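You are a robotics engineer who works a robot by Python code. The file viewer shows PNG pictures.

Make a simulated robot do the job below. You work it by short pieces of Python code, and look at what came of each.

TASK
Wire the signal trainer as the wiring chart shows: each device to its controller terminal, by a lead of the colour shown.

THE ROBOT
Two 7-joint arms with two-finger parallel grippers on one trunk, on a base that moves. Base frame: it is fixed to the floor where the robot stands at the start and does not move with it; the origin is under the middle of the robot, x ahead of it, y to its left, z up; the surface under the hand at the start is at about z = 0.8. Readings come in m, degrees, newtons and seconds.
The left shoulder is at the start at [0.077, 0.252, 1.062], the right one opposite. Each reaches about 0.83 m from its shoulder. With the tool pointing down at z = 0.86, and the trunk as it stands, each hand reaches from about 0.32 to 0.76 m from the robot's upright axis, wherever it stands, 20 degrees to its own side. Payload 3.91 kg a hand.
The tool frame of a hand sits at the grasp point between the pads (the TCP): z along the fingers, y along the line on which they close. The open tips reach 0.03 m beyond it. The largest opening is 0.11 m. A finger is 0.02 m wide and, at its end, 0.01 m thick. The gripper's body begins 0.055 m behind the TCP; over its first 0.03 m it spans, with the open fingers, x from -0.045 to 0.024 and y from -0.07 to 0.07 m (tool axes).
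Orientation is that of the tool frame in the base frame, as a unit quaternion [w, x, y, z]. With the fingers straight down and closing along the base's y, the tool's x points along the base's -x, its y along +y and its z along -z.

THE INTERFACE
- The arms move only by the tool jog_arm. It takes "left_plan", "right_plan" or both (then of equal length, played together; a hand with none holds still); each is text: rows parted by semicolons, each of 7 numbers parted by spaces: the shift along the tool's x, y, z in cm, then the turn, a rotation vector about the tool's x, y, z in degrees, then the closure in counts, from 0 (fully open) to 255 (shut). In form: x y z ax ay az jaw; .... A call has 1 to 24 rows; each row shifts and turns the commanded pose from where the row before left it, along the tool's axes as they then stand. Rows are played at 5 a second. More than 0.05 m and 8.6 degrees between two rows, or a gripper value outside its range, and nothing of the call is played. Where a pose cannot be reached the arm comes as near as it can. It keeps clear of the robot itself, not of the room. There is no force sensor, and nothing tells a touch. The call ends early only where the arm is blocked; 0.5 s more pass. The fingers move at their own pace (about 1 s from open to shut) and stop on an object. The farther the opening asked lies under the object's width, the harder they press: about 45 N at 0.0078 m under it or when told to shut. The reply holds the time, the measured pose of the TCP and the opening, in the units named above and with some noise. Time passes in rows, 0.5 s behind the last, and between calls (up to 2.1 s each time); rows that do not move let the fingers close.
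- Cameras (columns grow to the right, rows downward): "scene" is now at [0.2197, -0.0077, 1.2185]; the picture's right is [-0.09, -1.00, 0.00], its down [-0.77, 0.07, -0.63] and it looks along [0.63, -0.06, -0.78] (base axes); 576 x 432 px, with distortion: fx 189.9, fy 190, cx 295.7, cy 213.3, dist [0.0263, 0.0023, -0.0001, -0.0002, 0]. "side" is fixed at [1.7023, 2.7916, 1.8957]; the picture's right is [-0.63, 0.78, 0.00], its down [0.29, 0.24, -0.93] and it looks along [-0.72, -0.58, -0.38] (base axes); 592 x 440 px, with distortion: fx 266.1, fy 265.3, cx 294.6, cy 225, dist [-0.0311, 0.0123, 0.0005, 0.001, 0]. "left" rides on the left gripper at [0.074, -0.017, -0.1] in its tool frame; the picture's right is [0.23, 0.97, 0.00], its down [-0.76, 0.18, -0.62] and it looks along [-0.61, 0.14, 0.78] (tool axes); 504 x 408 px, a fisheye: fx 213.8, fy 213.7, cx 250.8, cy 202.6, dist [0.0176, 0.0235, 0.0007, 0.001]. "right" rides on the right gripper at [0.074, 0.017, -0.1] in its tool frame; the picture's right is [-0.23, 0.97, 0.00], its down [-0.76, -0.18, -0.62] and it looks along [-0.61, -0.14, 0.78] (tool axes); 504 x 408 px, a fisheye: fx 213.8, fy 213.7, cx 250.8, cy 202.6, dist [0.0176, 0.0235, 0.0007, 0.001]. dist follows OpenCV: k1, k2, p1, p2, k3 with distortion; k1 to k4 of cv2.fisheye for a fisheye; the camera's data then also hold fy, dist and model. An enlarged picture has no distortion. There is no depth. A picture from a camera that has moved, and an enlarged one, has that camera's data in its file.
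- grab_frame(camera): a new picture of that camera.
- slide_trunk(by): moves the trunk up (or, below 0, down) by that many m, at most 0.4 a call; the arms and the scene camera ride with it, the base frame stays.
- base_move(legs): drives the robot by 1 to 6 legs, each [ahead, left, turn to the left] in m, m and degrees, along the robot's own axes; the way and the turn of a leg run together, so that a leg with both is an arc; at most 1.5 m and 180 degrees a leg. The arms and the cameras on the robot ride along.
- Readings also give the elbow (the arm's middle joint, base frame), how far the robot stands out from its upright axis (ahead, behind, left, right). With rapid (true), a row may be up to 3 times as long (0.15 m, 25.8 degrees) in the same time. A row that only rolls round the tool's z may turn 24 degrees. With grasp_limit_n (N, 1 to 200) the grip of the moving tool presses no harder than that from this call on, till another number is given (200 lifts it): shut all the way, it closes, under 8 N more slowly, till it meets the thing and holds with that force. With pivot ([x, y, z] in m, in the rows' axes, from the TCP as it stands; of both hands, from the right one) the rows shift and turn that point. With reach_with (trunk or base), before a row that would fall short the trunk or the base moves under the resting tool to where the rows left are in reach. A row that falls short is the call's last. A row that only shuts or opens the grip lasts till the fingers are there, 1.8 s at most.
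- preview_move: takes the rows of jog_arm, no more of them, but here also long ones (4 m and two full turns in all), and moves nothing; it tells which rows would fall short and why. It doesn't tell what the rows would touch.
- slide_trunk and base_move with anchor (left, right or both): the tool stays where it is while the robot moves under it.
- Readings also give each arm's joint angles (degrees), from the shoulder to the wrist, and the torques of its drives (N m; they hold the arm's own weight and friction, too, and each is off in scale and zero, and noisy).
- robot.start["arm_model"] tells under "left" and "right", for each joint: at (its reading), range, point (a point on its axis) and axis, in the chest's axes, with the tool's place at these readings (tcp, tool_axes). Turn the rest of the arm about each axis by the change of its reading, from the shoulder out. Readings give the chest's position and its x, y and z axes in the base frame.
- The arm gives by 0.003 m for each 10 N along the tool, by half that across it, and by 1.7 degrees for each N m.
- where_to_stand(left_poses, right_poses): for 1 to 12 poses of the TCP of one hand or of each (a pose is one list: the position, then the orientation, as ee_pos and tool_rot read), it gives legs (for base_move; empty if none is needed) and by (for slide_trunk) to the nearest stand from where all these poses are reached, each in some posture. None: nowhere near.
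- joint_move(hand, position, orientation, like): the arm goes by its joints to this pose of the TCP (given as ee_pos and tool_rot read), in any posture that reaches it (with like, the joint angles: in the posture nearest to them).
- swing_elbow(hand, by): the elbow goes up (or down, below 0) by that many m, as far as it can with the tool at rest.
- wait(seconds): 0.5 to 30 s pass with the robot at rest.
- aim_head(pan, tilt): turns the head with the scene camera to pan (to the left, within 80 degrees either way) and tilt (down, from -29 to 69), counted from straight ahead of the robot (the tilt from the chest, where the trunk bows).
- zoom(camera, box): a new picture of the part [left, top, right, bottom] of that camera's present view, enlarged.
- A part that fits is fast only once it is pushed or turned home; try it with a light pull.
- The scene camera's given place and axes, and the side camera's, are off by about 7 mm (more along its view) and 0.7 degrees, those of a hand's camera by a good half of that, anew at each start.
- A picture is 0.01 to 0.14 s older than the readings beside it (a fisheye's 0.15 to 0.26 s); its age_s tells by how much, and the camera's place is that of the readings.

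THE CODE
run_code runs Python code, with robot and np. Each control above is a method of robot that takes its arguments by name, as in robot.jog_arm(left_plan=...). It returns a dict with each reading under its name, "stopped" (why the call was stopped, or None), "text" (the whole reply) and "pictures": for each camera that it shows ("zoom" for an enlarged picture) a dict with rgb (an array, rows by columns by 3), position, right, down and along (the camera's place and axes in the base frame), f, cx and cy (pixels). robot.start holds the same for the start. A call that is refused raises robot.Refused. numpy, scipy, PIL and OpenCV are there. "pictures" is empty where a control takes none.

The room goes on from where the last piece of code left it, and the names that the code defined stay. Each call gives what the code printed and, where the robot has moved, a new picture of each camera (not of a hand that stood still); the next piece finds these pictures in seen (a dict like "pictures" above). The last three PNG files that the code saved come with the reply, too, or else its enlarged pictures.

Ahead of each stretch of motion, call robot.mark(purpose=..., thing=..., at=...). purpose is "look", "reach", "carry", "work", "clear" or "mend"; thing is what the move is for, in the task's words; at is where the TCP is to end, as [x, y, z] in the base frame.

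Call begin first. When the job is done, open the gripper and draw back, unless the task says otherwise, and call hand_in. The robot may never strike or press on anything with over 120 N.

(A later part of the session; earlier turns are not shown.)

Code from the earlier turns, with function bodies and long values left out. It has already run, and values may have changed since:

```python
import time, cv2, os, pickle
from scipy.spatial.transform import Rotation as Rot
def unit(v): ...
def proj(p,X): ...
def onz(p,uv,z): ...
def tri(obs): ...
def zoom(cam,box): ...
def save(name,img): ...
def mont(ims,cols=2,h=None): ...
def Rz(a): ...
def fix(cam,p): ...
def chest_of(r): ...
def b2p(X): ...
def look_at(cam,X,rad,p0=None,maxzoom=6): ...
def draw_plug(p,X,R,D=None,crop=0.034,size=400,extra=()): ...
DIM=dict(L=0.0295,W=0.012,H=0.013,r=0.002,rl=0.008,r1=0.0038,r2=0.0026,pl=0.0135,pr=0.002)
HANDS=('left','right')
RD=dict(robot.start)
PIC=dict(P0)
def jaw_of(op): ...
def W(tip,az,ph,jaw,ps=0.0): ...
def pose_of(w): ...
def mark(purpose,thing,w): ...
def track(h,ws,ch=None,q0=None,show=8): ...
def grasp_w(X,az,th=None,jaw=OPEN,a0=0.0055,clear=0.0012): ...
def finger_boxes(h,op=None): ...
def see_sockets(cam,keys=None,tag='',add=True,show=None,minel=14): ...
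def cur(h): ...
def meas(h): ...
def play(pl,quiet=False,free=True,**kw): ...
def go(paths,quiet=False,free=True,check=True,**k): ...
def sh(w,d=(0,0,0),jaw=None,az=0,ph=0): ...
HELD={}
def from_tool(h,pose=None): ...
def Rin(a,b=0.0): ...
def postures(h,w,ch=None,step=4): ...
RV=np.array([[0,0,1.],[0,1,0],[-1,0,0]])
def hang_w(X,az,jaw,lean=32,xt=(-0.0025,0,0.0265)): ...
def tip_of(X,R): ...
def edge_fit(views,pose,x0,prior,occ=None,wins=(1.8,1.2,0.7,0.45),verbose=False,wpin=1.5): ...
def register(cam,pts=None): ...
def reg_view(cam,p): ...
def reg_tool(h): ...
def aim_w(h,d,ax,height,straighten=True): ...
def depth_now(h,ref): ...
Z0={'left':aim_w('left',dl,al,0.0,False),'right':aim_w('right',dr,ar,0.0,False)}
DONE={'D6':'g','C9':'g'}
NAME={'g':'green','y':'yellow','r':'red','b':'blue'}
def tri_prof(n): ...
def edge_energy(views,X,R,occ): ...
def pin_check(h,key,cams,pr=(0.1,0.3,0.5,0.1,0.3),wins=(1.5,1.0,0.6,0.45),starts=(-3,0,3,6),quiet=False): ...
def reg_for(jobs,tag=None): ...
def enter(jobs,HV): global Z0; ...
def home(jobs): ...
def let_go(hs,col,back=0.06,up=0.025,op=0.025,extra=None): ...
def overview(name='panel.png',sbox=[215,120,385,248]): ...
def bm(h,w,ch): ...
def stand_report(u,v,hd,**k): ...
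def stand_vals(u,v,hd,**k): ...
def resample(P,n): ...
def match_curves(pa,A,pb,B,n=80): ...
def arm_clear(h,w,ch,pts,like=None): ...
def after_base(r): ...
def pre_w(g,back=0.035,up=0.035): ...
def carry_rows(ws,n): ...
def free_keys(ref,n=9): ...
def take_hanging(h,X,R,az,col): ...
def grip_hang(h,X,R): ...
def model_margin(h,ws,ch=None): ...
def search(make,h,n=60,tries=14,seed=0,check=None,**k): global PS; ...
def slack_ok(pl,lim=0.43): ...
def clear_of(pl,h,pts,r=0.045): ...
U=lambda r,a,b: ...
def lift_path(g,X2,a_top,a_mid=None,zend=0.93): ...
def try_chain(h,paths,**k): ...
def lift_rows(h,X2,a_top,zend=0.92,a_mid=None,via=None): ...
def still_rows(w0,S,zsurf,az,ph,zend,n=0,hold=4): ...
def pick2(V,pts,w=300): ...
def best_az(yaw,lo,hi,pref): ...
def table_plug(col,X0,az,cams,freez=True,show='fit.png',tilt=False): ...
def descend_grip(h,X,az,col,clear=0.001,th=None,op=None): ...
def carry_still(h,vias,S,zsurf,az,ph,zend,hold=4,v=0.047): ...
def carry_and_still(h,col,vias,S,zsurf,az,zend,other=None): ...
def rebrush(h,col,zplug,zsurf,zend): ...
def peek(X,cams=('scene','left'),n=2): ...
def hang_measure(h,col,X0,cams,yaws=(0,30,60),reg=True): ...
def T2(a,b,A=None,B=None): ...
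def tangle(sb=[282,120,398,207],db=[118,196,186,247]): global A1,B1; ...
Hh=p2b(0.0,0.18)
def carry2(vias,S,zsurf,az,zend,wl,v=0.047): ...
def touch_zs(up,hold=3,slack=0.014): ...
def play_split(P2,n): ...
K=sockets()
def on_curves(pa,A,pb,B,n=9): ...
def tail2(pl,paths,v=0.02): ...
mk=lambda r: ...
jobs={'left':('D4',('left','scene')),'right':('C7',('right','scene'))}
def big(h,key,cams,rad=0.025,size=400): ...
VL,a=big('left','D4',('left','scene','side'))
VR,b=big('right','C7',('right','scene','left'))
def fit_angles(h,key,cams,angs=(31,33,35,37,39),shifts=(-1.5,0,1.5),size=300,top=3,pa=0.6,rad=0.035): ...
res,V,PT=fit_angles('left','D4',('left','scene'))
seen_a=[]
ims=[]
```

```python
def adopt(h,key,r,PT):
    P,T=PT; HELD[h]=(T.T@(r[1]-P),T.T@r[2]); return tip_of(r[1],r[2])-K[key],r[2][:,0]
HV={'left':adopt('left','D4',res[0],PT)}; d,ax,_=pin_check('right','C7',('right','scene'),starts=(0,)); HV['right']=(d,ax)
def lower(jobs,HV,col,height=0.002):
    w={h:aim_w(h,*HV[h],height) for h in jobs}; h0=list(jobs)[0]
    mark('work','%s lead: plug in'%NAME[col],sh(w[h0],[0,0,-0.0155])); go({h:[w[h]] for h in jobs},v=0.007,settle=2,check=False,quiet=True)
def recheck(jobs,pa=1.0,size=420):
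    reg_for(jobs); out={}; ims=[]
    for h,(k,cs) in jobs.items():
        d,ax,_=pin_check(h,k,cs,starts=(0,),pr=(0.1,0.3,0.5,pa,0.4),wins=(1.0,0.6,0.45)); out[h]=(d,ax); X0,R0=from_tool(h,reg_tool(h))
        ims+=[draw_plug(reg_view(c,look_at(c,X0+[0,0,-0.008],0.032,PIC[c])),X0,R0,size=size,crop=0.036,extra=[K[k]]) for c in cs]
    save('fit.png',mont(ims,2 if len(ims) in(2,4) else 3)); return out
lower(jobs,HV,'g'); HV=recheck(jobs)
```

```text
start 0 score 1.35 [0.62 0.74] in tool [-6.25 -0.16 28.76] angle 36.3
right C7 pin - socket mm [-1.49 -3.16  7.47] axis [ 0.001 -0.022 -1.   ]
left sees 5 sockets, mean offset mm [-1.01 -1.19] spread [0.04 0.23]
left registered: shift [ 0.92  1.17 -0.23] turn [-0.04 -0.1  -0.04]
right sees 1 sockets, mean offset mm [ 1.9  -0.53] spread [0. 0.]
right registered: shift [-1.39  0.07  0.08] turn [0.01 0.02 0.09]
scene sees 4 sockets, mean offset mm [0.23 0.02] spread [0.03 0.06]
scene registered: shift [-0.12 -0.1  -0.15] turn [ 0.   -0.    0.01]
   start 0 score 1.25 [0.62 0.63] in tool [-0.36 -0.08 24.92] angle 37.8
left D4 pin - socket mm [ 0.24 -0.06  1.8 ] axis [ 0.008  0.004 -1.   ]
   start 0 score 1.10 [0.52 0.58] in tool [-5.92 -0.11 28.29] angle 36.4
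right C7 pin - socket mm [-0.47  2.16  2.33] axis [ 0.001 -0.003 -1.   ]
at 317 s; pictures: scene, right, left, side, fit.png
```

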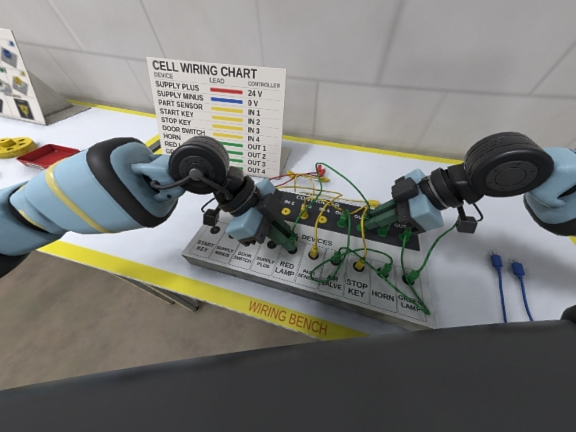

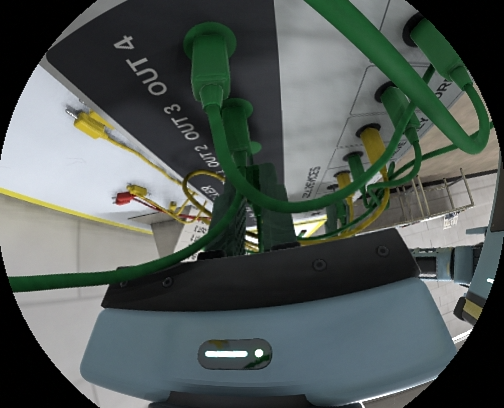

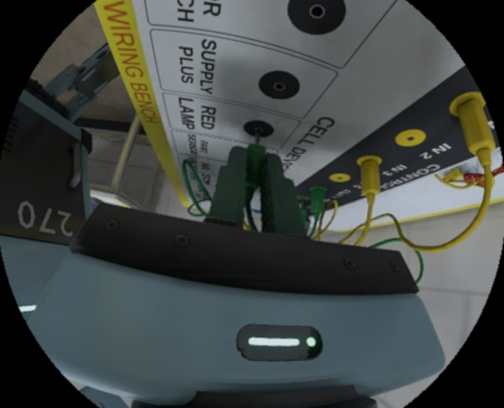

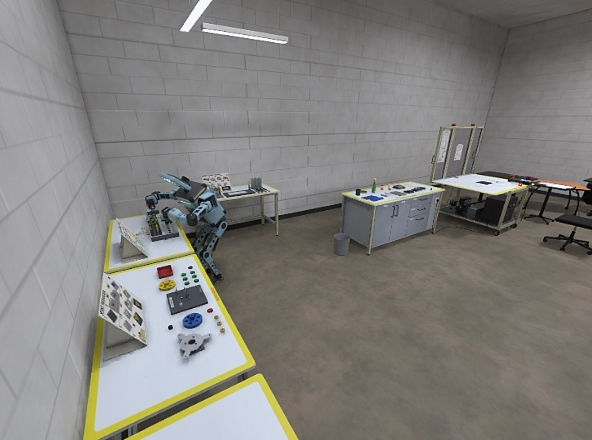

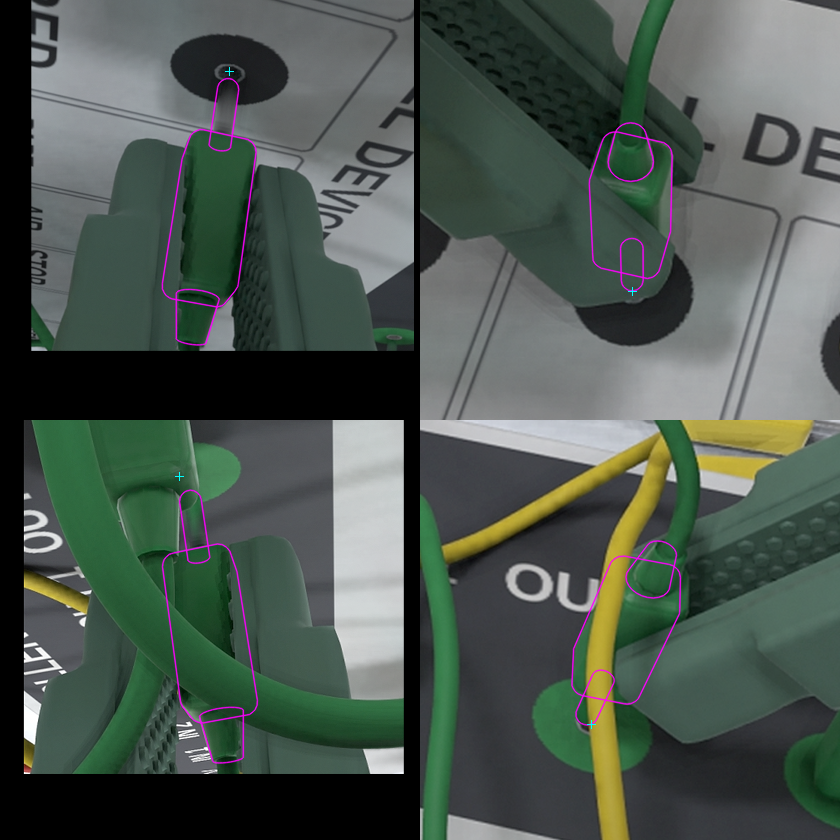

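```python
HV['right']=(np.array([-0.0005,0.0018,0.0022]),HV['right'][1])
ok=enter(jobs,HV); print(ok)
if not ok:
    VL,a=big('left','D4',('left','scene','side')); VR,b=big('right','C7',('right','scene','left')); save('a.png',mont(a+b,3))
```

```text
entered {'left': np.float64(3.79), 'right': np.float64(3.36)} {'left': array([-0.11, -0.72]), 'right': array([-2.23, -1.76])}
pushed {'left': np.float64(13.08), 'right': np.float64(12.31)}
left sees 5 sockets, mean offset mm [-0.45 -1.69] spread [0.08 0.27]
left registered: shift [ 0.37  1.23 -0.2 ] turn [ 0.03 -0.07  0.02]
right sees no sockets
scene sees 3 sockets, mean offset mm [0.24 0.01] spread [0.08 0.03]
scene registered: shift [-0.13 -0.02 -0.01] turn [-0.02  0.01  0.02]
left D4 front face - socket mm [ 0.21 -0.45  0.03] change [ 0.1  -0.37 -0.22  0.4  -0.61 -0.11] err 0.11
right C7 front face - socket mm [ 0.62 -1.54  1.6 ] change [-0.22 -0.67  0.32 -1.03  0.85  0.26] err 0.12
True
at 319 s; pictures: scene, right, left, side, fit.png
```

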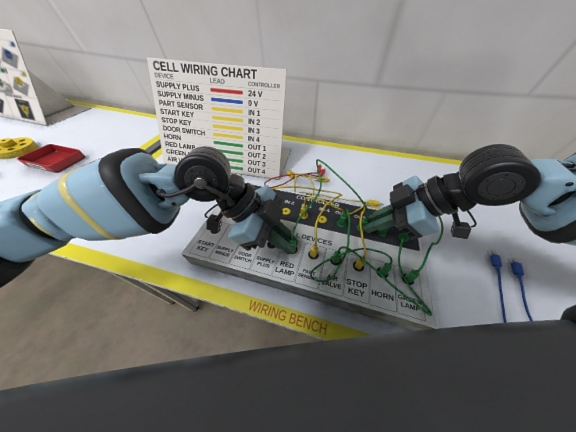

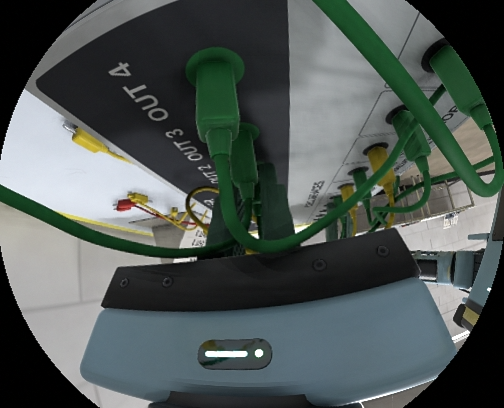

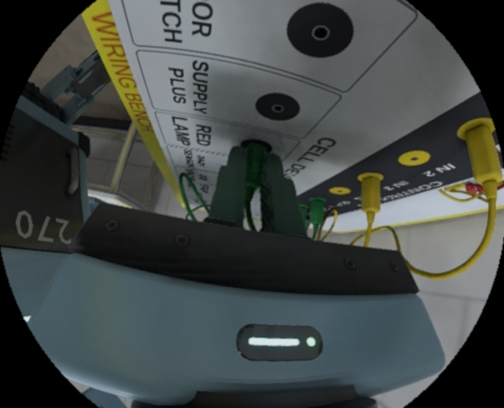

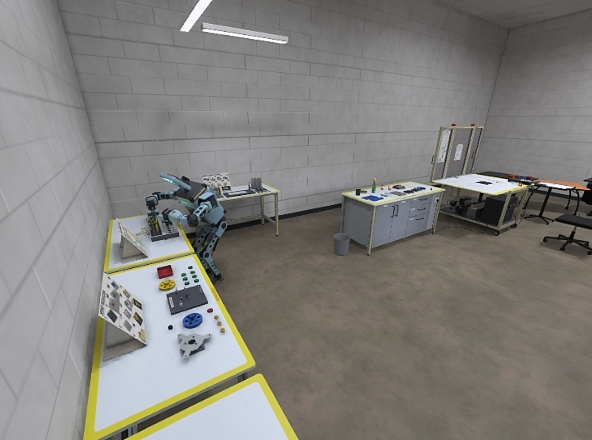

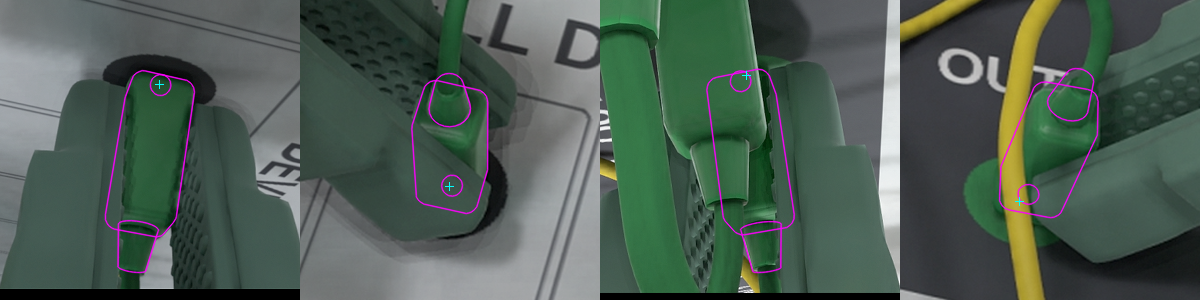

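```python
def seat_scene(key,yaw0,cam='scene',occ=None,size=420,free_yaw=True,hs=(0,1.5)):
    """plug with its pin on the socket's axis: height, yaw and tilt from one view"""
    S=K[key]; p=reg_view(cam,look_at(cam,S+[0,0,0.017],0.03,PIC[cam])); keep=DIM['pl']; DIM['pl']=0.0021; best=None
    def pose(x):
        R=Rot.from_euler('zxy',[yaw0+x[1],x[2],x[3]],degrees=True).as_matrix()@RV
        return S+[0,0,x[0]/1e3]-R[:,0]*DIM['L']/2,R
    for h0 in hs:
        x,n,e=edge_fit([p],pose,np.array([h0,0,0,0.]),lambda x:x*np.array([0.02,0.03,0.4,0.4]),occ=occ,wins=(1.2,0.7,0.45),wpin=0); en=edge_energy([p],*pose(x),occ or [])[0]
        if best is None or en>best[0]: best=(en,x,n)
    en,x,n=best; im=draw_plug(p,*pose(x),size=size,crop=0.028,extra=[S]); DIM['pl']=keep
    print(key,'gap %.2f'%x[0],'yaw %.0f'%(yaw0+x[1]),'tilt',x[2:].round(1),n,'score %.2f'%en); return im,x
X0,R0=from_tool('right'); y0=np.degrees(np.arctan2(R0[1,1],R0[0,1]))%90
print(RV, y0, RD['right_opening'], meas('right'), cur('right'))
im,x=seat_scene('C7',y0,occ=finger_boxes('right'),size=700); save('a.png',im)
```

```text
[[ 0.  0.  1.]
 [ 0.  1.  0.]
 [-1.  0.  0.]] 72.20929900563493 0.0119 [  0.6237  -0.0064   0.8615 252.2088 -36.9164   0.5921 255.    ] [  0.6244  -0.0055   0.8528 252.1605 -36.2638   0.1732 255.    ]
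C7 gap 0.86 yaw 67 tilt [ 0.5 -0.6] [[75, 3, 0]] score 0.44
at 319 s; pictures: a.png
```

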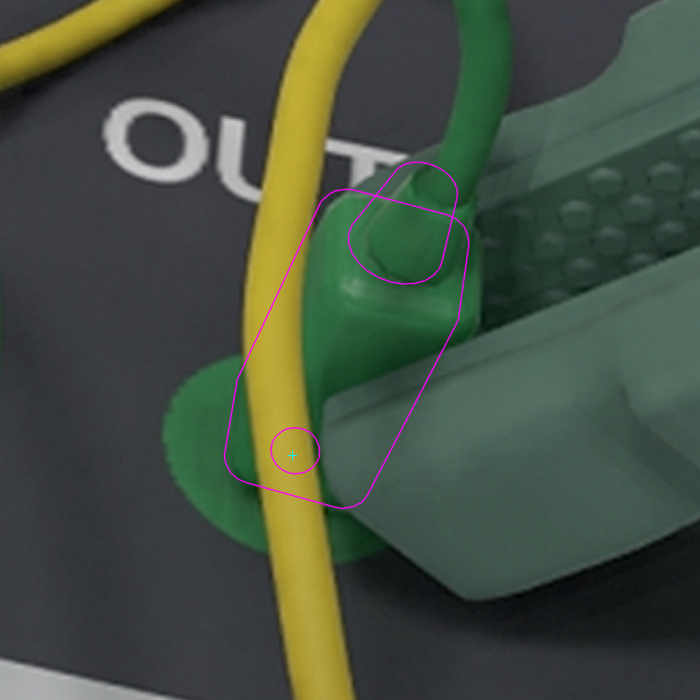

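```python
ims=[]
for k in('C6','C4','C2','D5','D8'):
    best=None
    for y in(20,50,80):
        import io,contextlib
        s=io.StringIO()
        with contextlib.redirect_stdout(s): im,x=seat_scene(k,y,size=300,hs=(0.5,))
        sc=float(s.getvalue().split('score')[1])
        if best is None or sc>best[0]: best=(sc,im,s.getvalue())
    print(best[2].strip()); ims.append(best[1])
save('a.png',mont(ims,5))
print(RD['right_joint torques'] if 'right_joint torques' in RD else list(RD.keys()))
```

```text
C6 gap 0.70 yaw 55 tilt [-0.1  0.3] [[127, 6, 0]] score 0.78
C4 gap -0.73 yaw 58 tilt [-0.3  1.3] [[122, 9, 0]] score 0.74
C2 gap 0.35 yaw 48 tilt [-0. -0.] [[14, 0, 0]] score 0.10
D5 gap 0.05 yaw 46 tilt [1.1 0.4] [[120, 0, 0]] score 0.94
D8 gap 1.29 yaw 57 tilt [1.  0.5] [[110, 2, 0]] score 0.75
[5.62, 2.7, 1.48, -0.18, -0.22, -1.05, -0.08]
at 319 s; pictures: a.png
```

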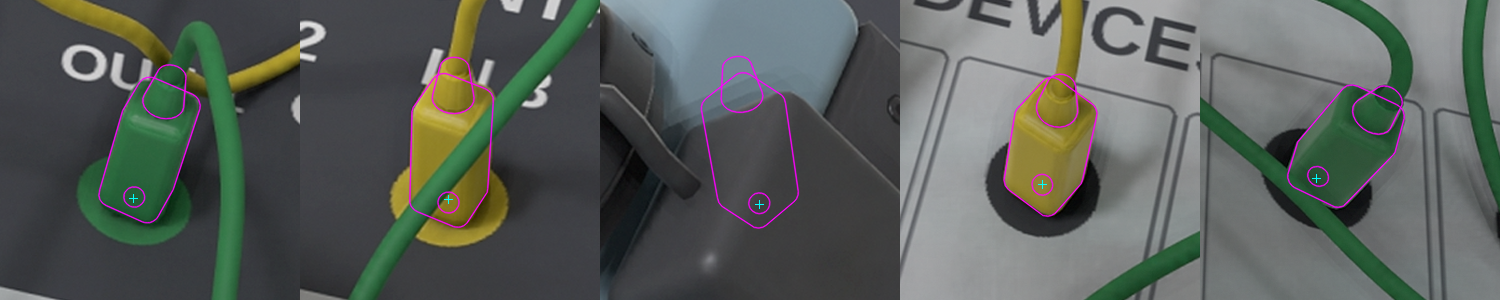

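```python
d0=depth_now('right',Z0['right']); mark('work','green lead: press the plug home',sh(Z0['right'],[0,0,-0.0135]))
play({'right':np.array([sh(Z0['right'],[0,0,z]) for z in (-0.0235,-0.0235)])},free=False,quiet=True)
print(d0,depth_now('right',Z0['right']),meas('right'),RD['right_joint torques'])
im,x=seat_scene('C7',y0,occ=finger_boxes('right'),size=700); save('a.png',im)
```

```text
12.30595981768301 13.203837252604655 [  0.6232  -0.0062   0.8606 252.2481 -37.1224   0.6124 255.    ] [3.38, 2.87, -0.29, -0.49, -0.45, -1.59, -0.11]
C7 gap 1.43 yaw 63 tilt [ 0.3 -0.2] [[60, 5, 0]] score 0.44
at 320 s; pictures: scene, side, a.png
```

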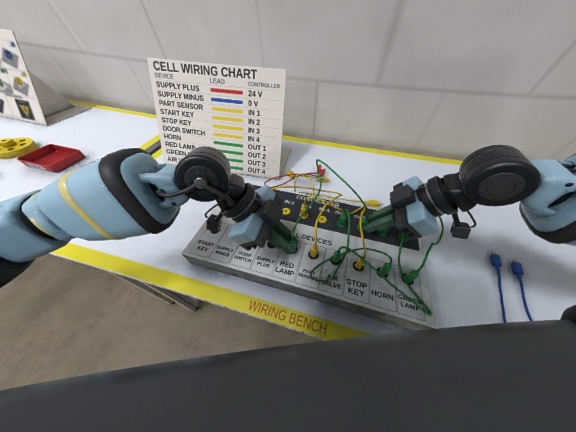

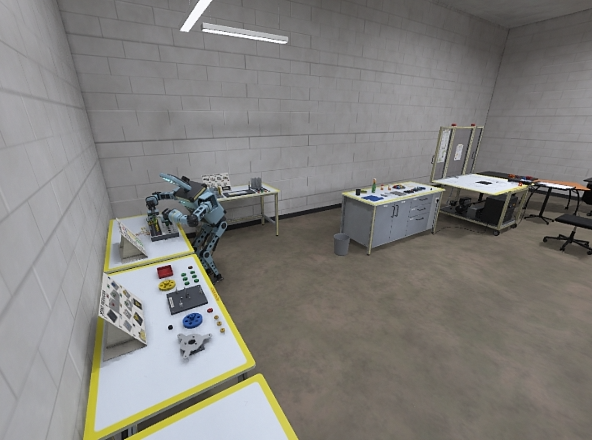

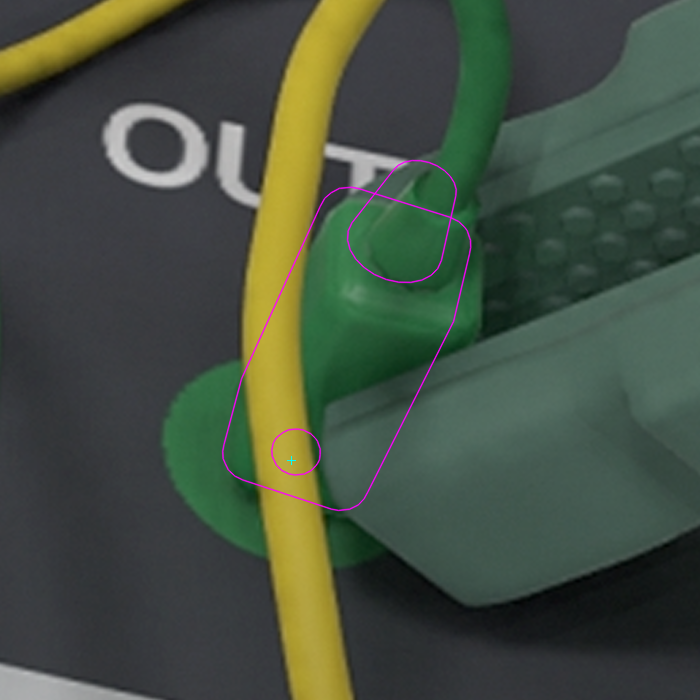

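```python
DONE.update({'D4':'g','C7':'g'}) if isinstance(next(iter(DONE.values())),str) else print(DONE)
let_go(HANDS,'g',back=0.05,up=0.03,op=0.023,extra={'left':[0.01,0.03,0.03],'right':[0.0,0.0,0.09]})
a=zoom('scene',[255,140,415,260]); save('a.png',cv2.resize(a['rgb'],None,fx=2,fy=2,interpolation=cv2.INTER_CUBIC)); A1=fix('scene',a)
b=zoom('side',[122,204,186,252]); save('b.png',cv2.resize(b['rgb'],None,fx=2,fy=2,interpolation=cv2.INTER_CUBIC)); B1=fix('side',b); print(DONE)
```

```text
left tip [0.5946 0.2195 0.9606] ang [ 71.91 -37.86  -0.37] open 0.0226 q [115, 38, -69, 111, -66, 77, 142] elbow z 1.047
right tip [ 0.6125 -0.0329  1.0224] ang [252.13 -36.1    0.22] open 0.023 q [122, 71, -64, 124, 113, -76, -13] elbow z 1.0825
t 322.1 chest [0.2242, 0.1667, 1.079] base [0.1668, 0.164, 2.6]
left miss mm [ 1.3  1.1 -0.6] deg [-0.36 -0.43  0.33] off [-2.1  1.  -1.2]
right miss mm [-2.8  0.7  1.5] deg [-0.03  0.16  0.05] off [ 1.  -1.6 -1.1]
{'D6': 'g', 'C9': 'g', 'C8': 'g', 'D9': 'g', 'C6': 'g', 'D8': 'g', 'C4': 'y', 'D7': 'y', 'C2': 'y', 'D5': 'y', 'D4': 'g', 'C7': 'g'}
at 322 s; pictures: scene, right, left, side, a.png, b.png
```

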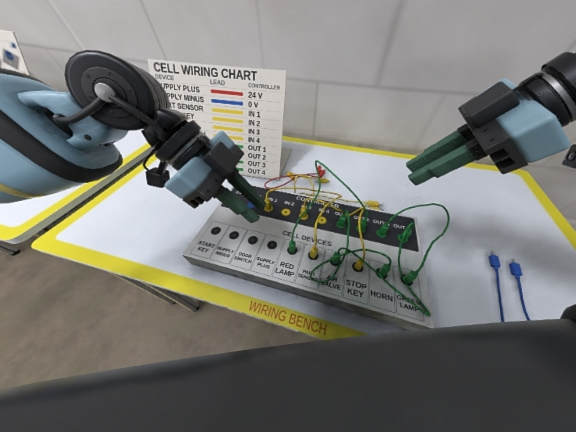

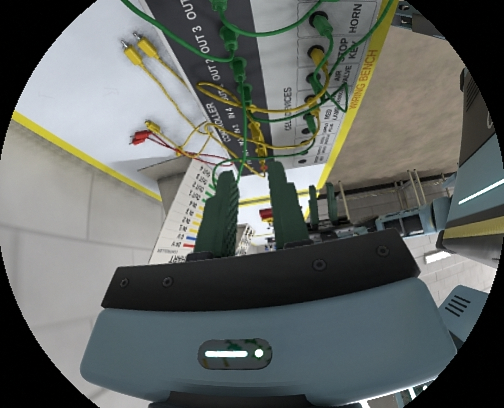

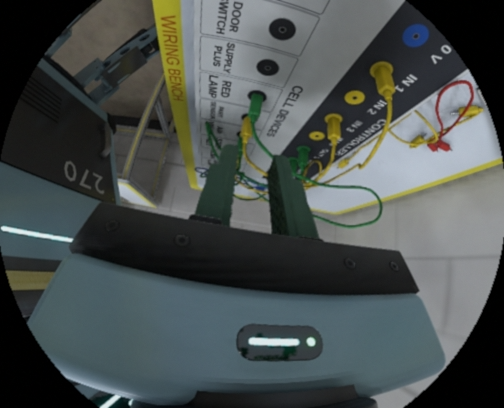

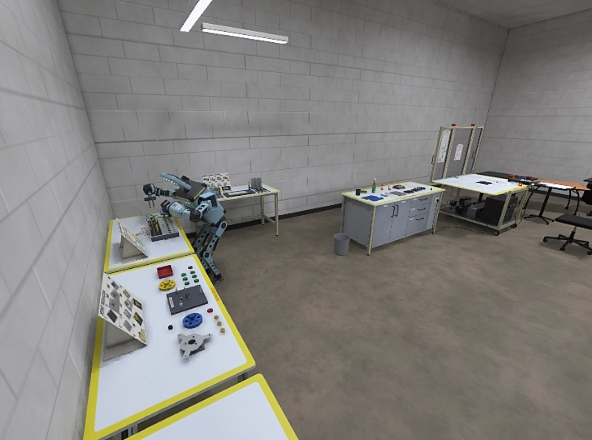

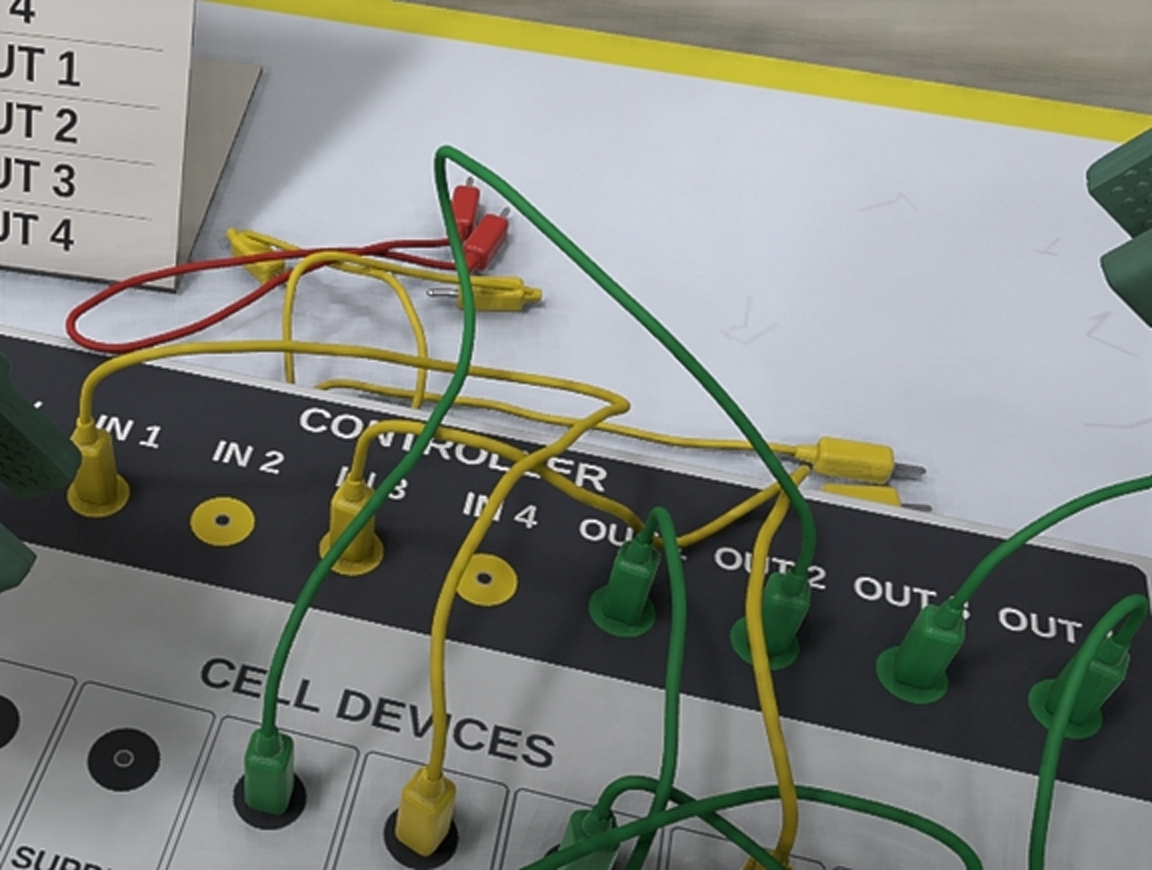

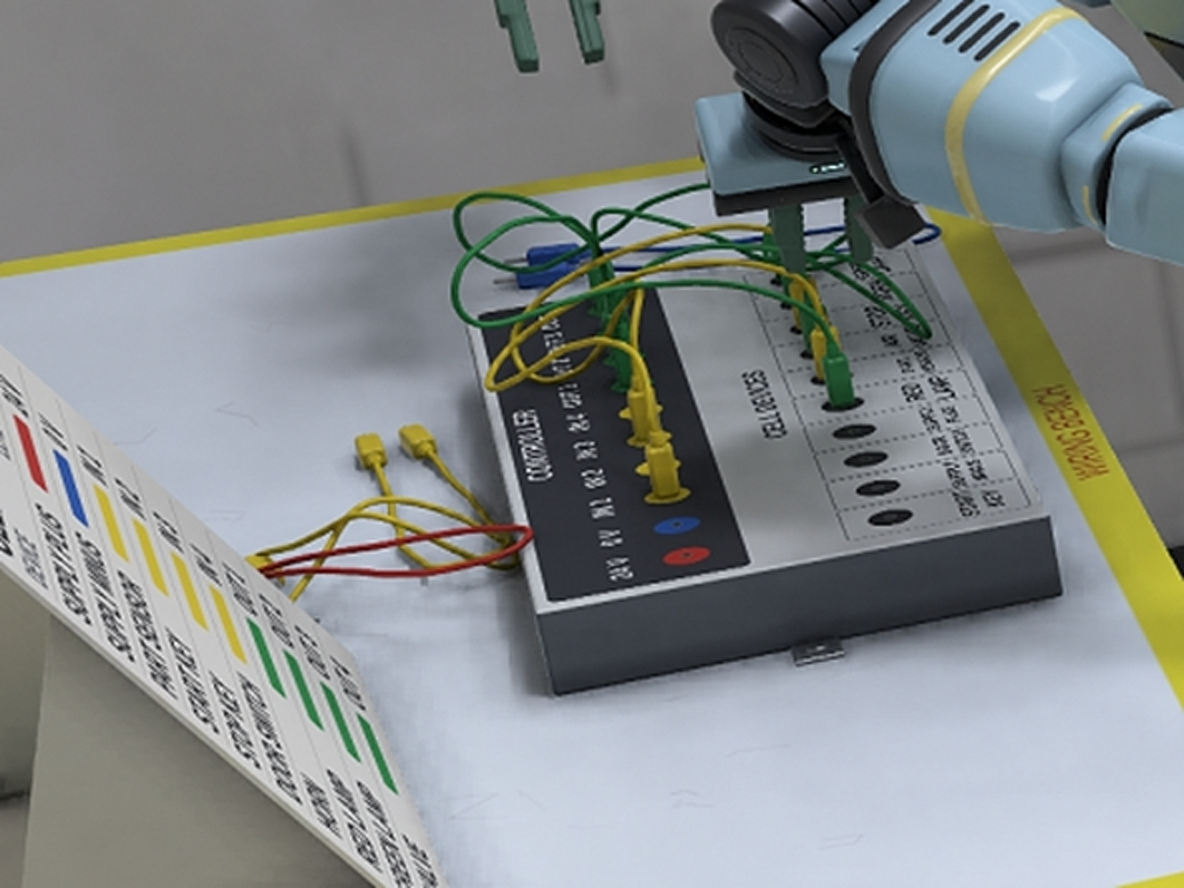

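```python
a=zoom('scene',[260,152,340,212]); A1=fix('scene',a); save('a.png',cv2.resize(a['rgb'],None,fx=2,fy=2,interpolation=cv2.INTER_CUBIC))
b=zoom('right',[122,95,242,192]); R1=fix('right',b); save('b.png',cv2.resize(b['rgb'],None,fx=2,fy=2,interpolation=cv2.INTER_CUBIC))
c=zoom('left',[378,70,490,161]); L1=fix('left',c); save('c.png',cv2.resize(c['rgb'],None,fx=2,fy=2,interpolation=cv2.INTER_CUBIC))
```

```text
at 322 s; pictures: a.png, b.png, c.png
```

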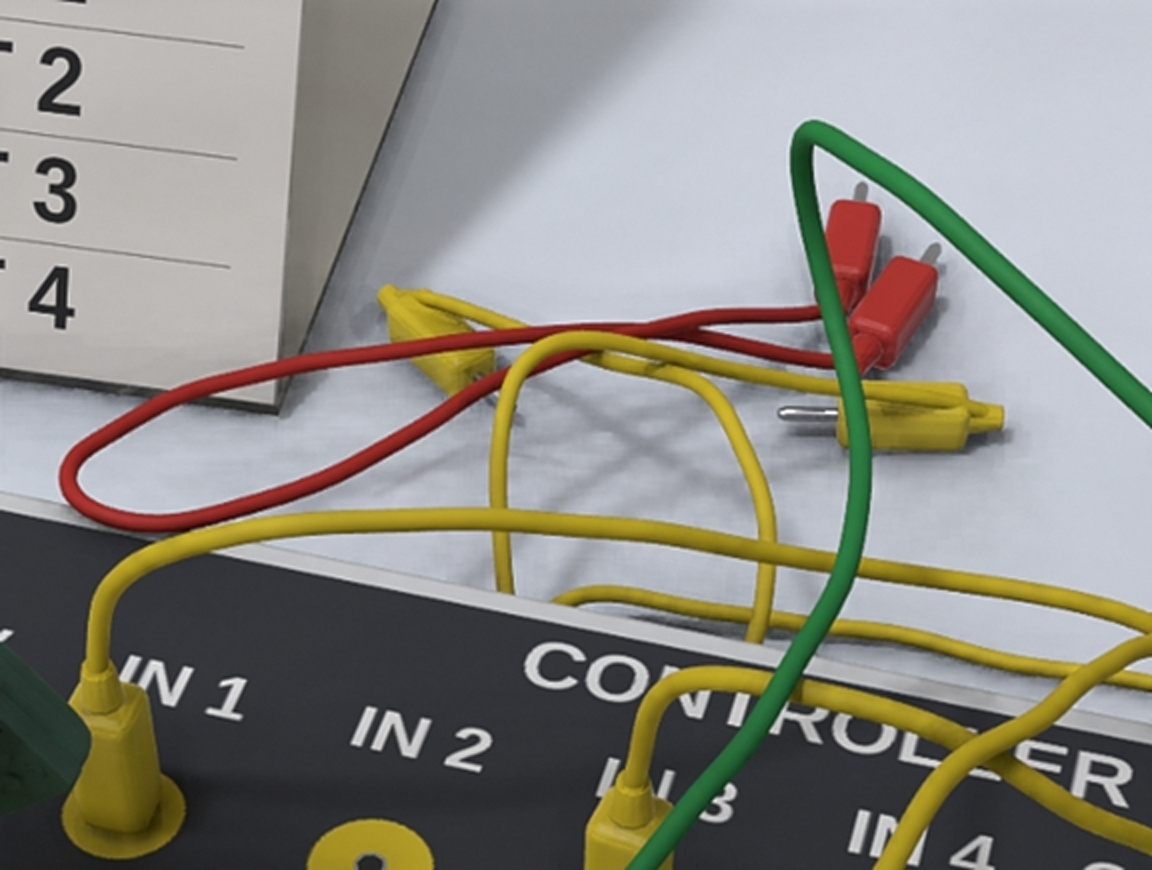

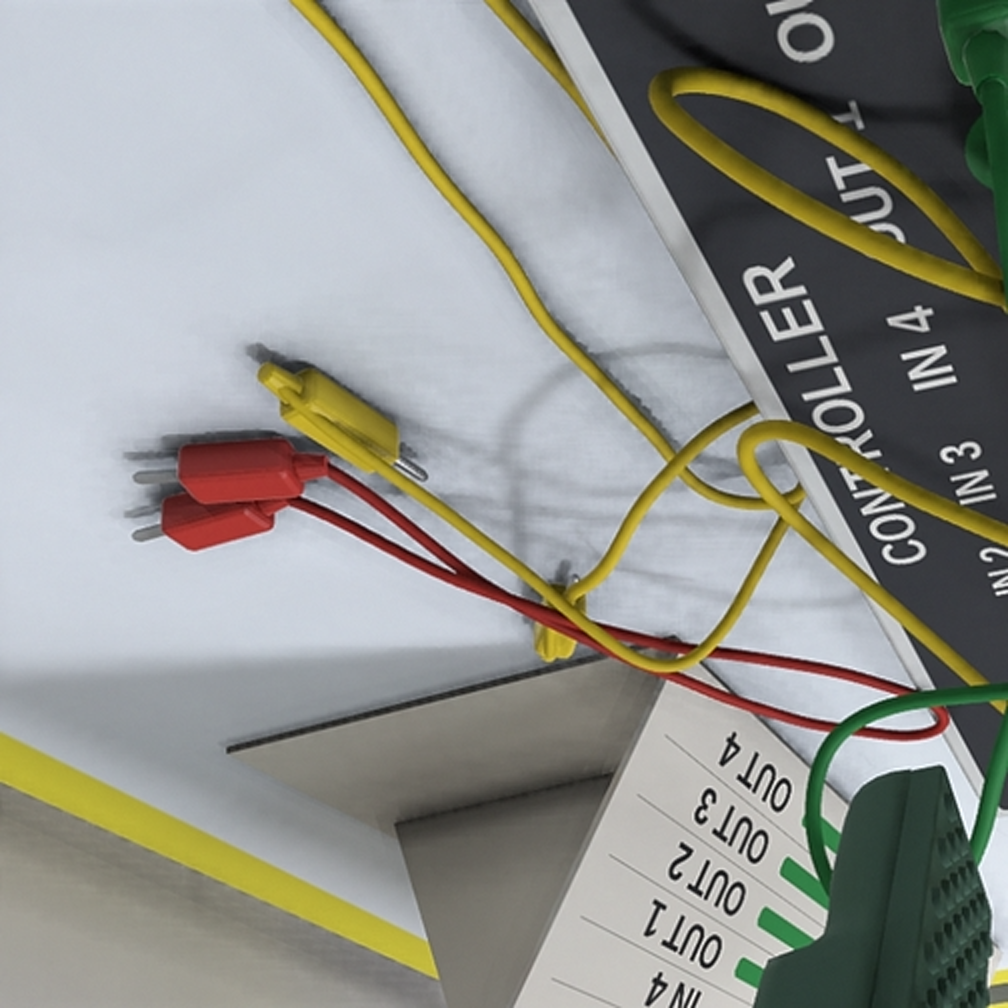

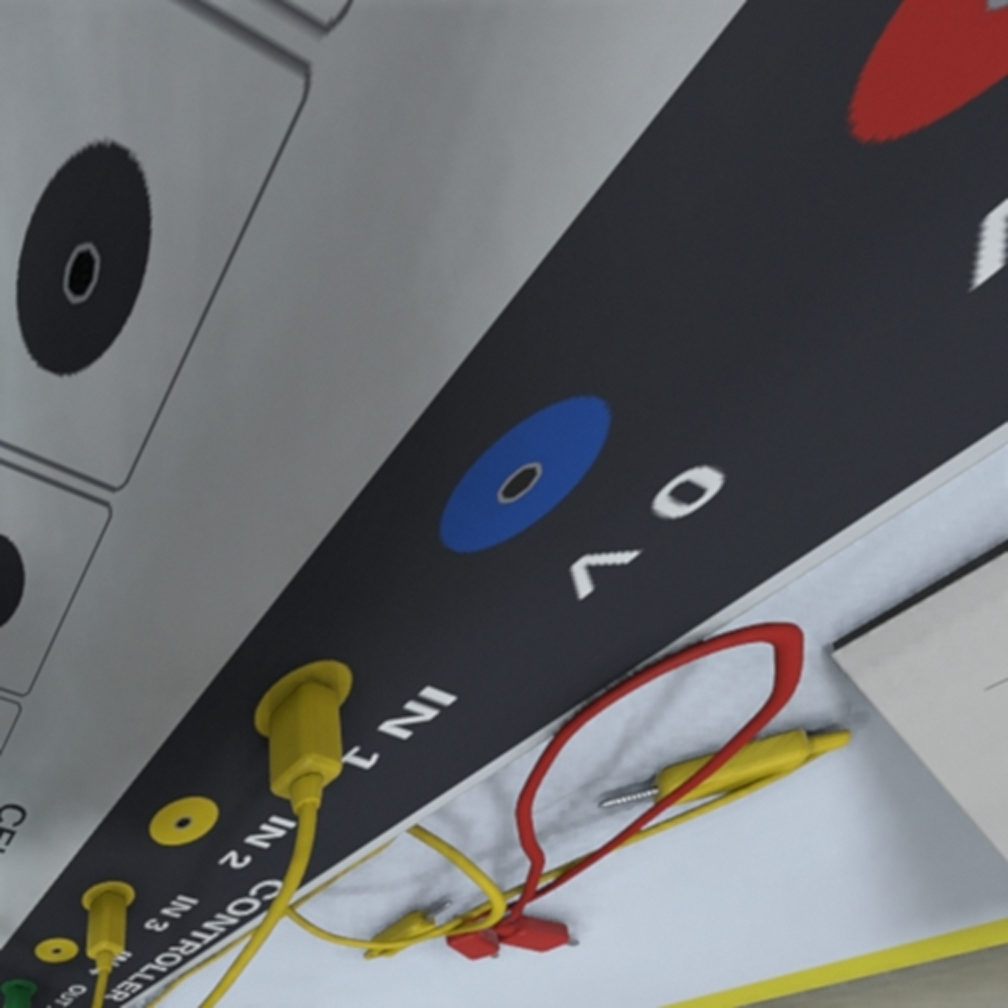

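```python
def cur3(pa,A,pb,B): 
    C=match_curves(pa,np.array(A,float)/2,pb,np.array(B,float)/2); return C
redA=cur3(A1,[(858,360),(780,352),(700,332),(600,328),(500,336),(400,350),(250,375),(150,410),(70,480)],R1,[(330,465),(400,520),(470,580),(560,625),(680,680),(800,725),(900,735),(945,718)])
redB=cur3(A1,[(835,312),(720,315),(640,332),(560,358),(470,395),(380,450),(270,500),(160,522),(70,480)],R1,[(290,500),(380,545),(470,582),(570,618),(700,650),(820,672),(920,695),(945,718)])
yR=cur3(A1,[(985,405),(860,388),(740,372),(640,348),(580,340),(520,375),(498,460),(503,590)],R1,[(275,378),(380,462),(470,535),(560,600),(630,655),(680,663),(735,610),(790,515)])
for n,C in(('redA',redA),('redB',redB),('yR',yR)): print(n); print(C[::max(1,len(C)//9)].round(3))
for c in('scene','right'): register(c,see_sockets(c,add=False))
PL={}
for n,col,X0,a0 in[('RL','r',(0.911,0.053,0.8075),-3),('RR','r',(0.888,0.045,0.8075),-25),('YAR','y',tuple(onz(A1,np.array([905,415])/2,0.809)[0]),92)]:
    PL[n]=table_plug(col,X0,a0,('scene','right'),tilt=True,show=n+'.png')
```

```text
redA
[[0.867 0.057 0.811]
 [0.856 0.072 0.822]
 [0.86  0.095 0.826]
 [0.856 0.119 0.832]
 [0.863 0.142 0.824]
 [0.861 0.161 0.824]
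 [0.839 0.175 0.84 ]
 [0.83  0.197 0.843]
 [0.816 0.215 0.848]
 [0.795 0.229 0.851]]
redB
[[0.886 0.06  0.809]
 [0.886 0.085 0.81 ]
 [0.873 0.103 0.817]
 [0.855 0.119 0.828]
 [0.838 0.135 0.836]
 [0.82  0.154 0.841]
 [0.799 0.17  0.849]
 [0.783 0.189 0.853]
 [0.783 0.209 0.847]
 [0.778 0.223 0.858]]
yR
[[0.851 0.03  0.809]
 [0.832 0.037 0.826]
 [0.835 0.057 0.828]
 [0.835 0.077 0.832]
 [0.831 0.095 0.84 ]
 [0.822 0.111 0.853]
 [0.823 0.129 0.854]
 [0.811 0.142 0.849]
 [0.797 0.145 0.838]
 [0.784 0.145 0.825]]
scene sees 14 sockets, mean offset mm [ 0.17 -0.03] spread [0.04 0.05]
scene registered: shift [-0.23  0.1  -0.11] turn [-0.01 -0.01  0.  ]
right sees 9 sockets, mean offset mm [-0.26 -0.03] spread [0.16 0.13]
right registered: shift [-0.32 -0.08  0.72] turn [-0.07 -0.08 -0.04]
plug r [0.9099 0.0539 0.8066] az -15.8 tilt [-0.5  2. ] score [0.73 0.73]
plug r [0.8884 0.0468 0.806 ] az -33.2 tilt [-1.7  2.3] score [0.65 0.91]
plug y [0.8492 0.0489 0.8076] az 86.0 tilt [-0.2 -2.9] score [0.72 0.9 ]
at 322 s; pictures: RL.png, RR.png, YAR.png
```

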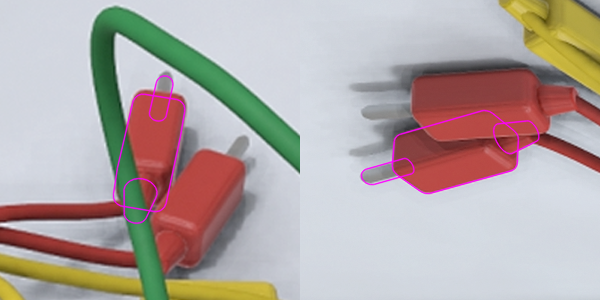

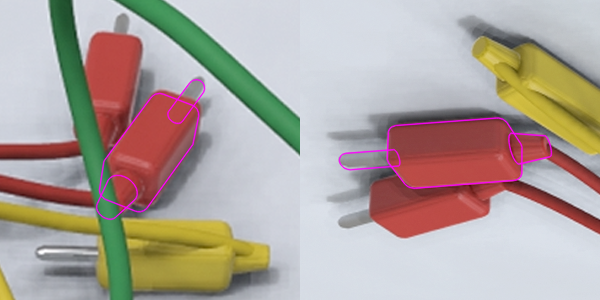

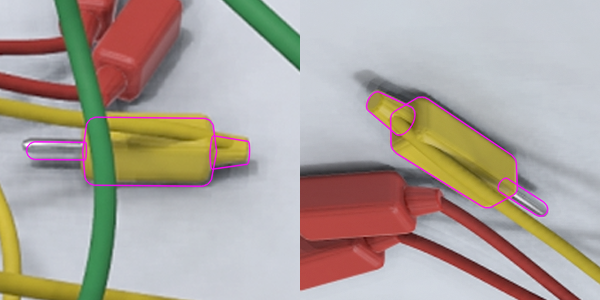

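```python
X,az=PL['RL']; X=np.array([X[0],X[1],0.8075]); az=az+360; ch=chest_of(RD)
TOPS=np.array([K[k]+[0,0,0.037] for k in DONE])
for th in(60,55,50,45):
  for da in (0,12):
    g=grasp_w(X,az+da,th=th); P,T=pose_of(g); print(th,da,'margin',bm('right',g,ch),'wrist',(P-0.19*T[:,2]).round(3),b2p(P-0.19*T[:,2]).round(3),arm_clear('right',g,ch,TOPS))
postures('right',grasp_w(X,az,th=50))
print([(a,l,bm('right',W(K['D3']+[0,0,0.012],a,-l,0),ch)) for l in(40,45) for a in(190,205,220,235)])
# chart's right edge
print(tri([(A1,np.array([279,410])/2),(R1,np.array([675,640])/2)]), onz(A1,np.array([279,410])/2,0.802))
e=cur3(A1,[(279,405),(302,5)],R1,[(675,655),(480,1000)]); print(e[::20].round(3))
```

```text
60 0 margin 41 wrist [0.731 0.104 0.921] [0.116 0.019] [([0.57, -0.15, 0.98], 0.067), ([0.58, -0.13, 1.06], 0.074), ([0.58, -0.09, 1.11], 0.074)]
60 12 margin 47 wrist [0.725 0.066 0.921] [ 0.122 -0.019] [([0.56, -0.19, 0.98], 0.071), ([0.58, -0.16, 1.08], 0.085), ([0.58, -0.12, 1.12], 0.088)]
55 0 margin 41 wrist [0.741 0.102 0.937] [0.126 0.02 ] [([0.57, -0.15, 0.98], 0.078), ([0.58, -0.13, 1.06], 0.091), ([0.58, -0.09, 1.12], 0.091)]
55 12 margin 47 wrist [0.735 0.065 0.937] [ 0.132 -0.016] [([0.56, -0.18, 0.97], 0.079), ([0.57, -0.17, 1.06], 0.099), ([0.58, -0.12, 1.12], 0.104)]
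50 0 margin 41 wrist [0.753 0.098 0.952] [0.138 0.02 ] [([0.57, -0.15, 0.98], 0.084), ([0.58, -0.14, 1.06], 0.109), ([0.58, -0.09, 1.12], 0.109)]
50 12 margin 46 wrist [0.747 0.065 0.952] [ 0.144 -0.013] [([0.56, -0.18, 0.97], 0.082), ([0.57, -0.17, 1.06], 0.114), ([0.58, -0.12, 1.13], 0.119)]
45 0 margin 40 wrist [0.765 0.095 0.965] [0.151 0.021] [([0.57, -0.14, 0.97], 0.086), ([0.58, -0.13, 1.06], 0.127), ([0.58, -0.09, 1.13], 0.127)]
45 12 margin 45 wrist [0.76  0.064 0.965] [ 0.156 -0.01 ] [([0.56, -0.17, 0.98], 0.093), ([0.58, -0.16, 1.06], 0.13), ([0.58, -0.12, 1.13], 0.136)]
   [138, 3, -143, 74, 61, -49, -66] [ 0.58 -0.07  1.14] 3
   [132, 10, -129, 74, 52, -57, -73] [ 0.58 -0.11  1.11] 17
   [124, 15, -115, 74, 44, -65, -81] [ 0.58 -0.13  1.07] 32
   [114, 18, -99, 74, 34, -71, -89] [ 0.58 -0.14  1.02] 40
   [105, 18, -83, 74, 24, -76, -98] [ 0.57 -0.15  0.98] 39
   [95, 15, -67, 74, 14, -79, -108] [ 0.55 -0.13  0.93] 35
   [87, 11, -52, 74, 3, -81, -118] [ 0.53 -0.11  0.89] 33
   [81, 4, -38, 74, -8, -80, -128] [ 0.52 -0.08  0.87] 27
   [76, -4, -25, 74, -18, -78, -138] [ 0.5  -0.04  0.85] 19
   [73, -12, -13, 74, -28, -74, -148] [0.48 0.   0.84] 10
   [138, 3, -143, 74, -119, 49, 114] [ 0.58 -0.07  1.14] 3
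   [132, 10, -129, 74, -128, 57, 107] [ 0.58 -0.11  1.11] 17
   [124, 15, -115, 74, -136, 65, 99] [ 0.58 -0.13  1.07] 27
   [114, 18, -99, 74, -146, 71, 91] [ 0.58 -0.14  1.02] 18
   [105, 18, -83, 74, -156, 76, 82] [ 0.57 -0.15  0.98] 8
   [74, -8, -19, 74, 157, 76, 37] [ 0.49 -0.02  0.84] 7
   [72, -17, -6, 74, 147, 71, 28] [0.47 0.02 0.84] 6
[(190, 40, 16), (205, 40, 12), (220, 40, 10), (235, 40, 12), (190, 45, 14), (205, 45, 9), (220, 45, 8), (235, 45, 9)]
(array([0.8649, 0.1924, 0.8037]), [7.129792844099002e-05, 7.129792844093423e-05]) [[0.8671 0.1925 0.802 ]]
[[0.863 0.192 0.807]
 [0.876 0.19  0.825]
 [0.89  0.187 0.843]
 [0.903 0.185 0.861]
 [0.916 0.182 0.877]
 [0.915 0.182 0.878]]
at 322 s; pictures: none, as the robot has not moved
```

```python
th=52; jw=jaw_of(0.021); g=grasp_w(X,az,th=th,jaw=jw,a0=0.006,clear=0.0016); d=Rz(az)@np.array([1,0,0.]); pre=sh(g,0.016*d+[0,0,0.035])
zend=0.935; wait_l=sh(hang_w(np.array([Hh[0],Hh[1],zend]),72,jaw_of(0.036)),0.085*(Rz(72)@np.array([1,0,0.])))
l0=cur('left')
mk=lambda r:{'right':[W([U(r,.70,.78),U(r,-.08,.0),U(r,1.02,1.08)],U(r,280,305),U(r,-15,5),jw),W([U(r,.86,.91),U(r,0.0,.04),U(r,0.93,0.98)],U(r,325,340),U(r,25,42),jw),pre],
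 'left':[l0*0.6+wait_l*0.4+np.r_[0,0,0.015,0,0,0,0],l0*0.25+wait_l*0.75+np.r_[0,0,0.01,0,0,0,0],wait_l]}
def mk2(r):
    p=mk(r)
    for w in p['left']: w[6]=wait_l[6]
    return p
pl=search(mk2,'right',settle=2,n=40); track('right',pl['right']); print(pl['right'][::2].round(3))
```

```text
try 0 of 40 rows 19 margin 14
    [  0.73  -0.06   1.03 294.51  -9.03   0.   206.  ]
    [  0.89   0.01   0.98 330.48  26.79   0.   206.  ]
    [  0.93   0.05   0.85 344.19  52.     0.   206.  ]
    ([123, 68, -65, 120, 114, -80, -17], [0.41, -0.38, 1.08], 24, 7)
    ([126, 57, -67, 104, 114, -93, -34], [0.46, -0.34, 1.09], 21, 14)
    ([134, 48, -79, 91, 113, -100, -52], [0.5, -0.31, 1.13], 14, 19)
    ([144, 39, -95, 79, 111, -100, -71], [0.52, -0.26, 1.17], 15, 13)
    ([142, 30, -95, 70, 101, -100, -85], [0.54, -0.21, 1.17], 14, 10)
    ([139, 22, -97, 64, 89, -95, -96], [0.56, -0.17, 1.16], 19, 9)
    ([137, 18, -101, 64, 79, -85, -102], [0.57, -0.15, 1.15], 30, 8)
    ([133, 17, -109, 71, 63, -72, -94], [0.58, -0.14, 1.12], 37, 14)
    ([127, 15, -114, 73, 45, -64, -83], [0.58, -0.13, 1.08], 32, 8)
    ([127, 15, -114, 73, 45, -64, -83], [0.58, -0.13, 1.08], 32, 0)
    ([127, 15, -114, 73, 45, -64, -83], [0.58, -0.13, 1.08], 32, 0)
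[[  0.622  -0.035   1.023 255.545 -33.919   0.206 206.   ]
 [  0.661  -0.045   1.024 269.192 -25.2     0.134 206.   ]
 [  0.7    -0.055   1.024 282.808 -16.451   0.063 206.   ]
 [  0.743  -0.054   1.02  295.767  -6.778   0.015 206.   ]
 [  0.792  -0.038   1.008 307.709   4.12    0.    206.   ]
 [  0.843  -0.015   0.992 319.163  15.538   0.    206.   ]
 [  0.888   0.008   0.964 329.915  27.606   0.    206.   ]
 [  0.915   0.031   0.901 338.396  41.346   0.    206.   ]
 [  0.931   0.048   0.846 344.194  52.      0.    206.   ]
 [  0.931   0.048   0.846 344.194  52.      0.    206.   ]]
at 322 s; pictures: scene, side
```

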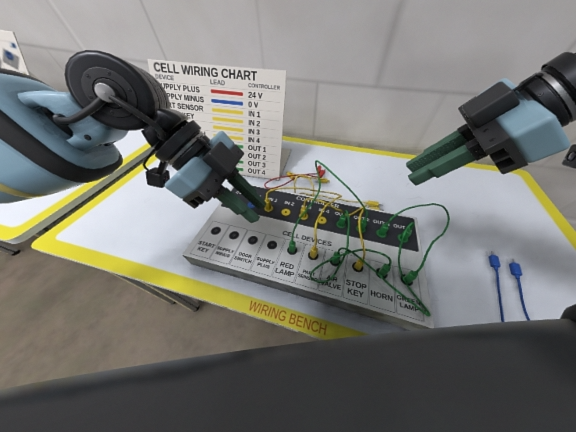

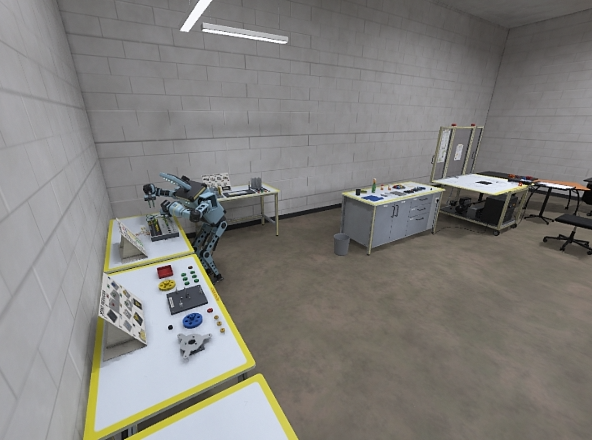

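```python
mark('reach','plug of the red lead',g); play(pl); print(RD['right_elbow'])
X1,az1=table_plug('r',X,az,('right',),freez=False)
b=zoom('side',[122,204,186,252]); save('b.png',b['rgb'])
```

```text
right tip [0.9346 0.0452 0.8453] ang [344.35  52.02  -0.06] open 0.0207 q [121, 17, -104, 73, 39, -68, -89] elbow z 1.0546
left tip [0.7019 0.3743 0.9314] ang [ 72.04 -32.15  -0.21] open 0.0361 q [114, 45, -70, 85, -66, 92, 113] elbow z 1.0454
t 326.1 chest [0.2249, 0.1667, 1.0786] base [0.1668, 0.164, 2.6]
right miss mm [ 3.5 -2.7 -0.3] deg [ 0.16  0.02 -0.06] off [-2.5  1.1 -0.7]
left miss mm [ 0.1 -1.2  1.1] deg [ 0.04 -0.15 -0.21] off [-2.2  2.1 -2.3]
[0.5836, -0.1426, 1.0546]
plug r [0.911  0.0533 0.8075] az 344.7 tilt [-0. -0.] score [0.91]
at 326 s; pictures: scene, right, left, side, fit.png, b.png
```

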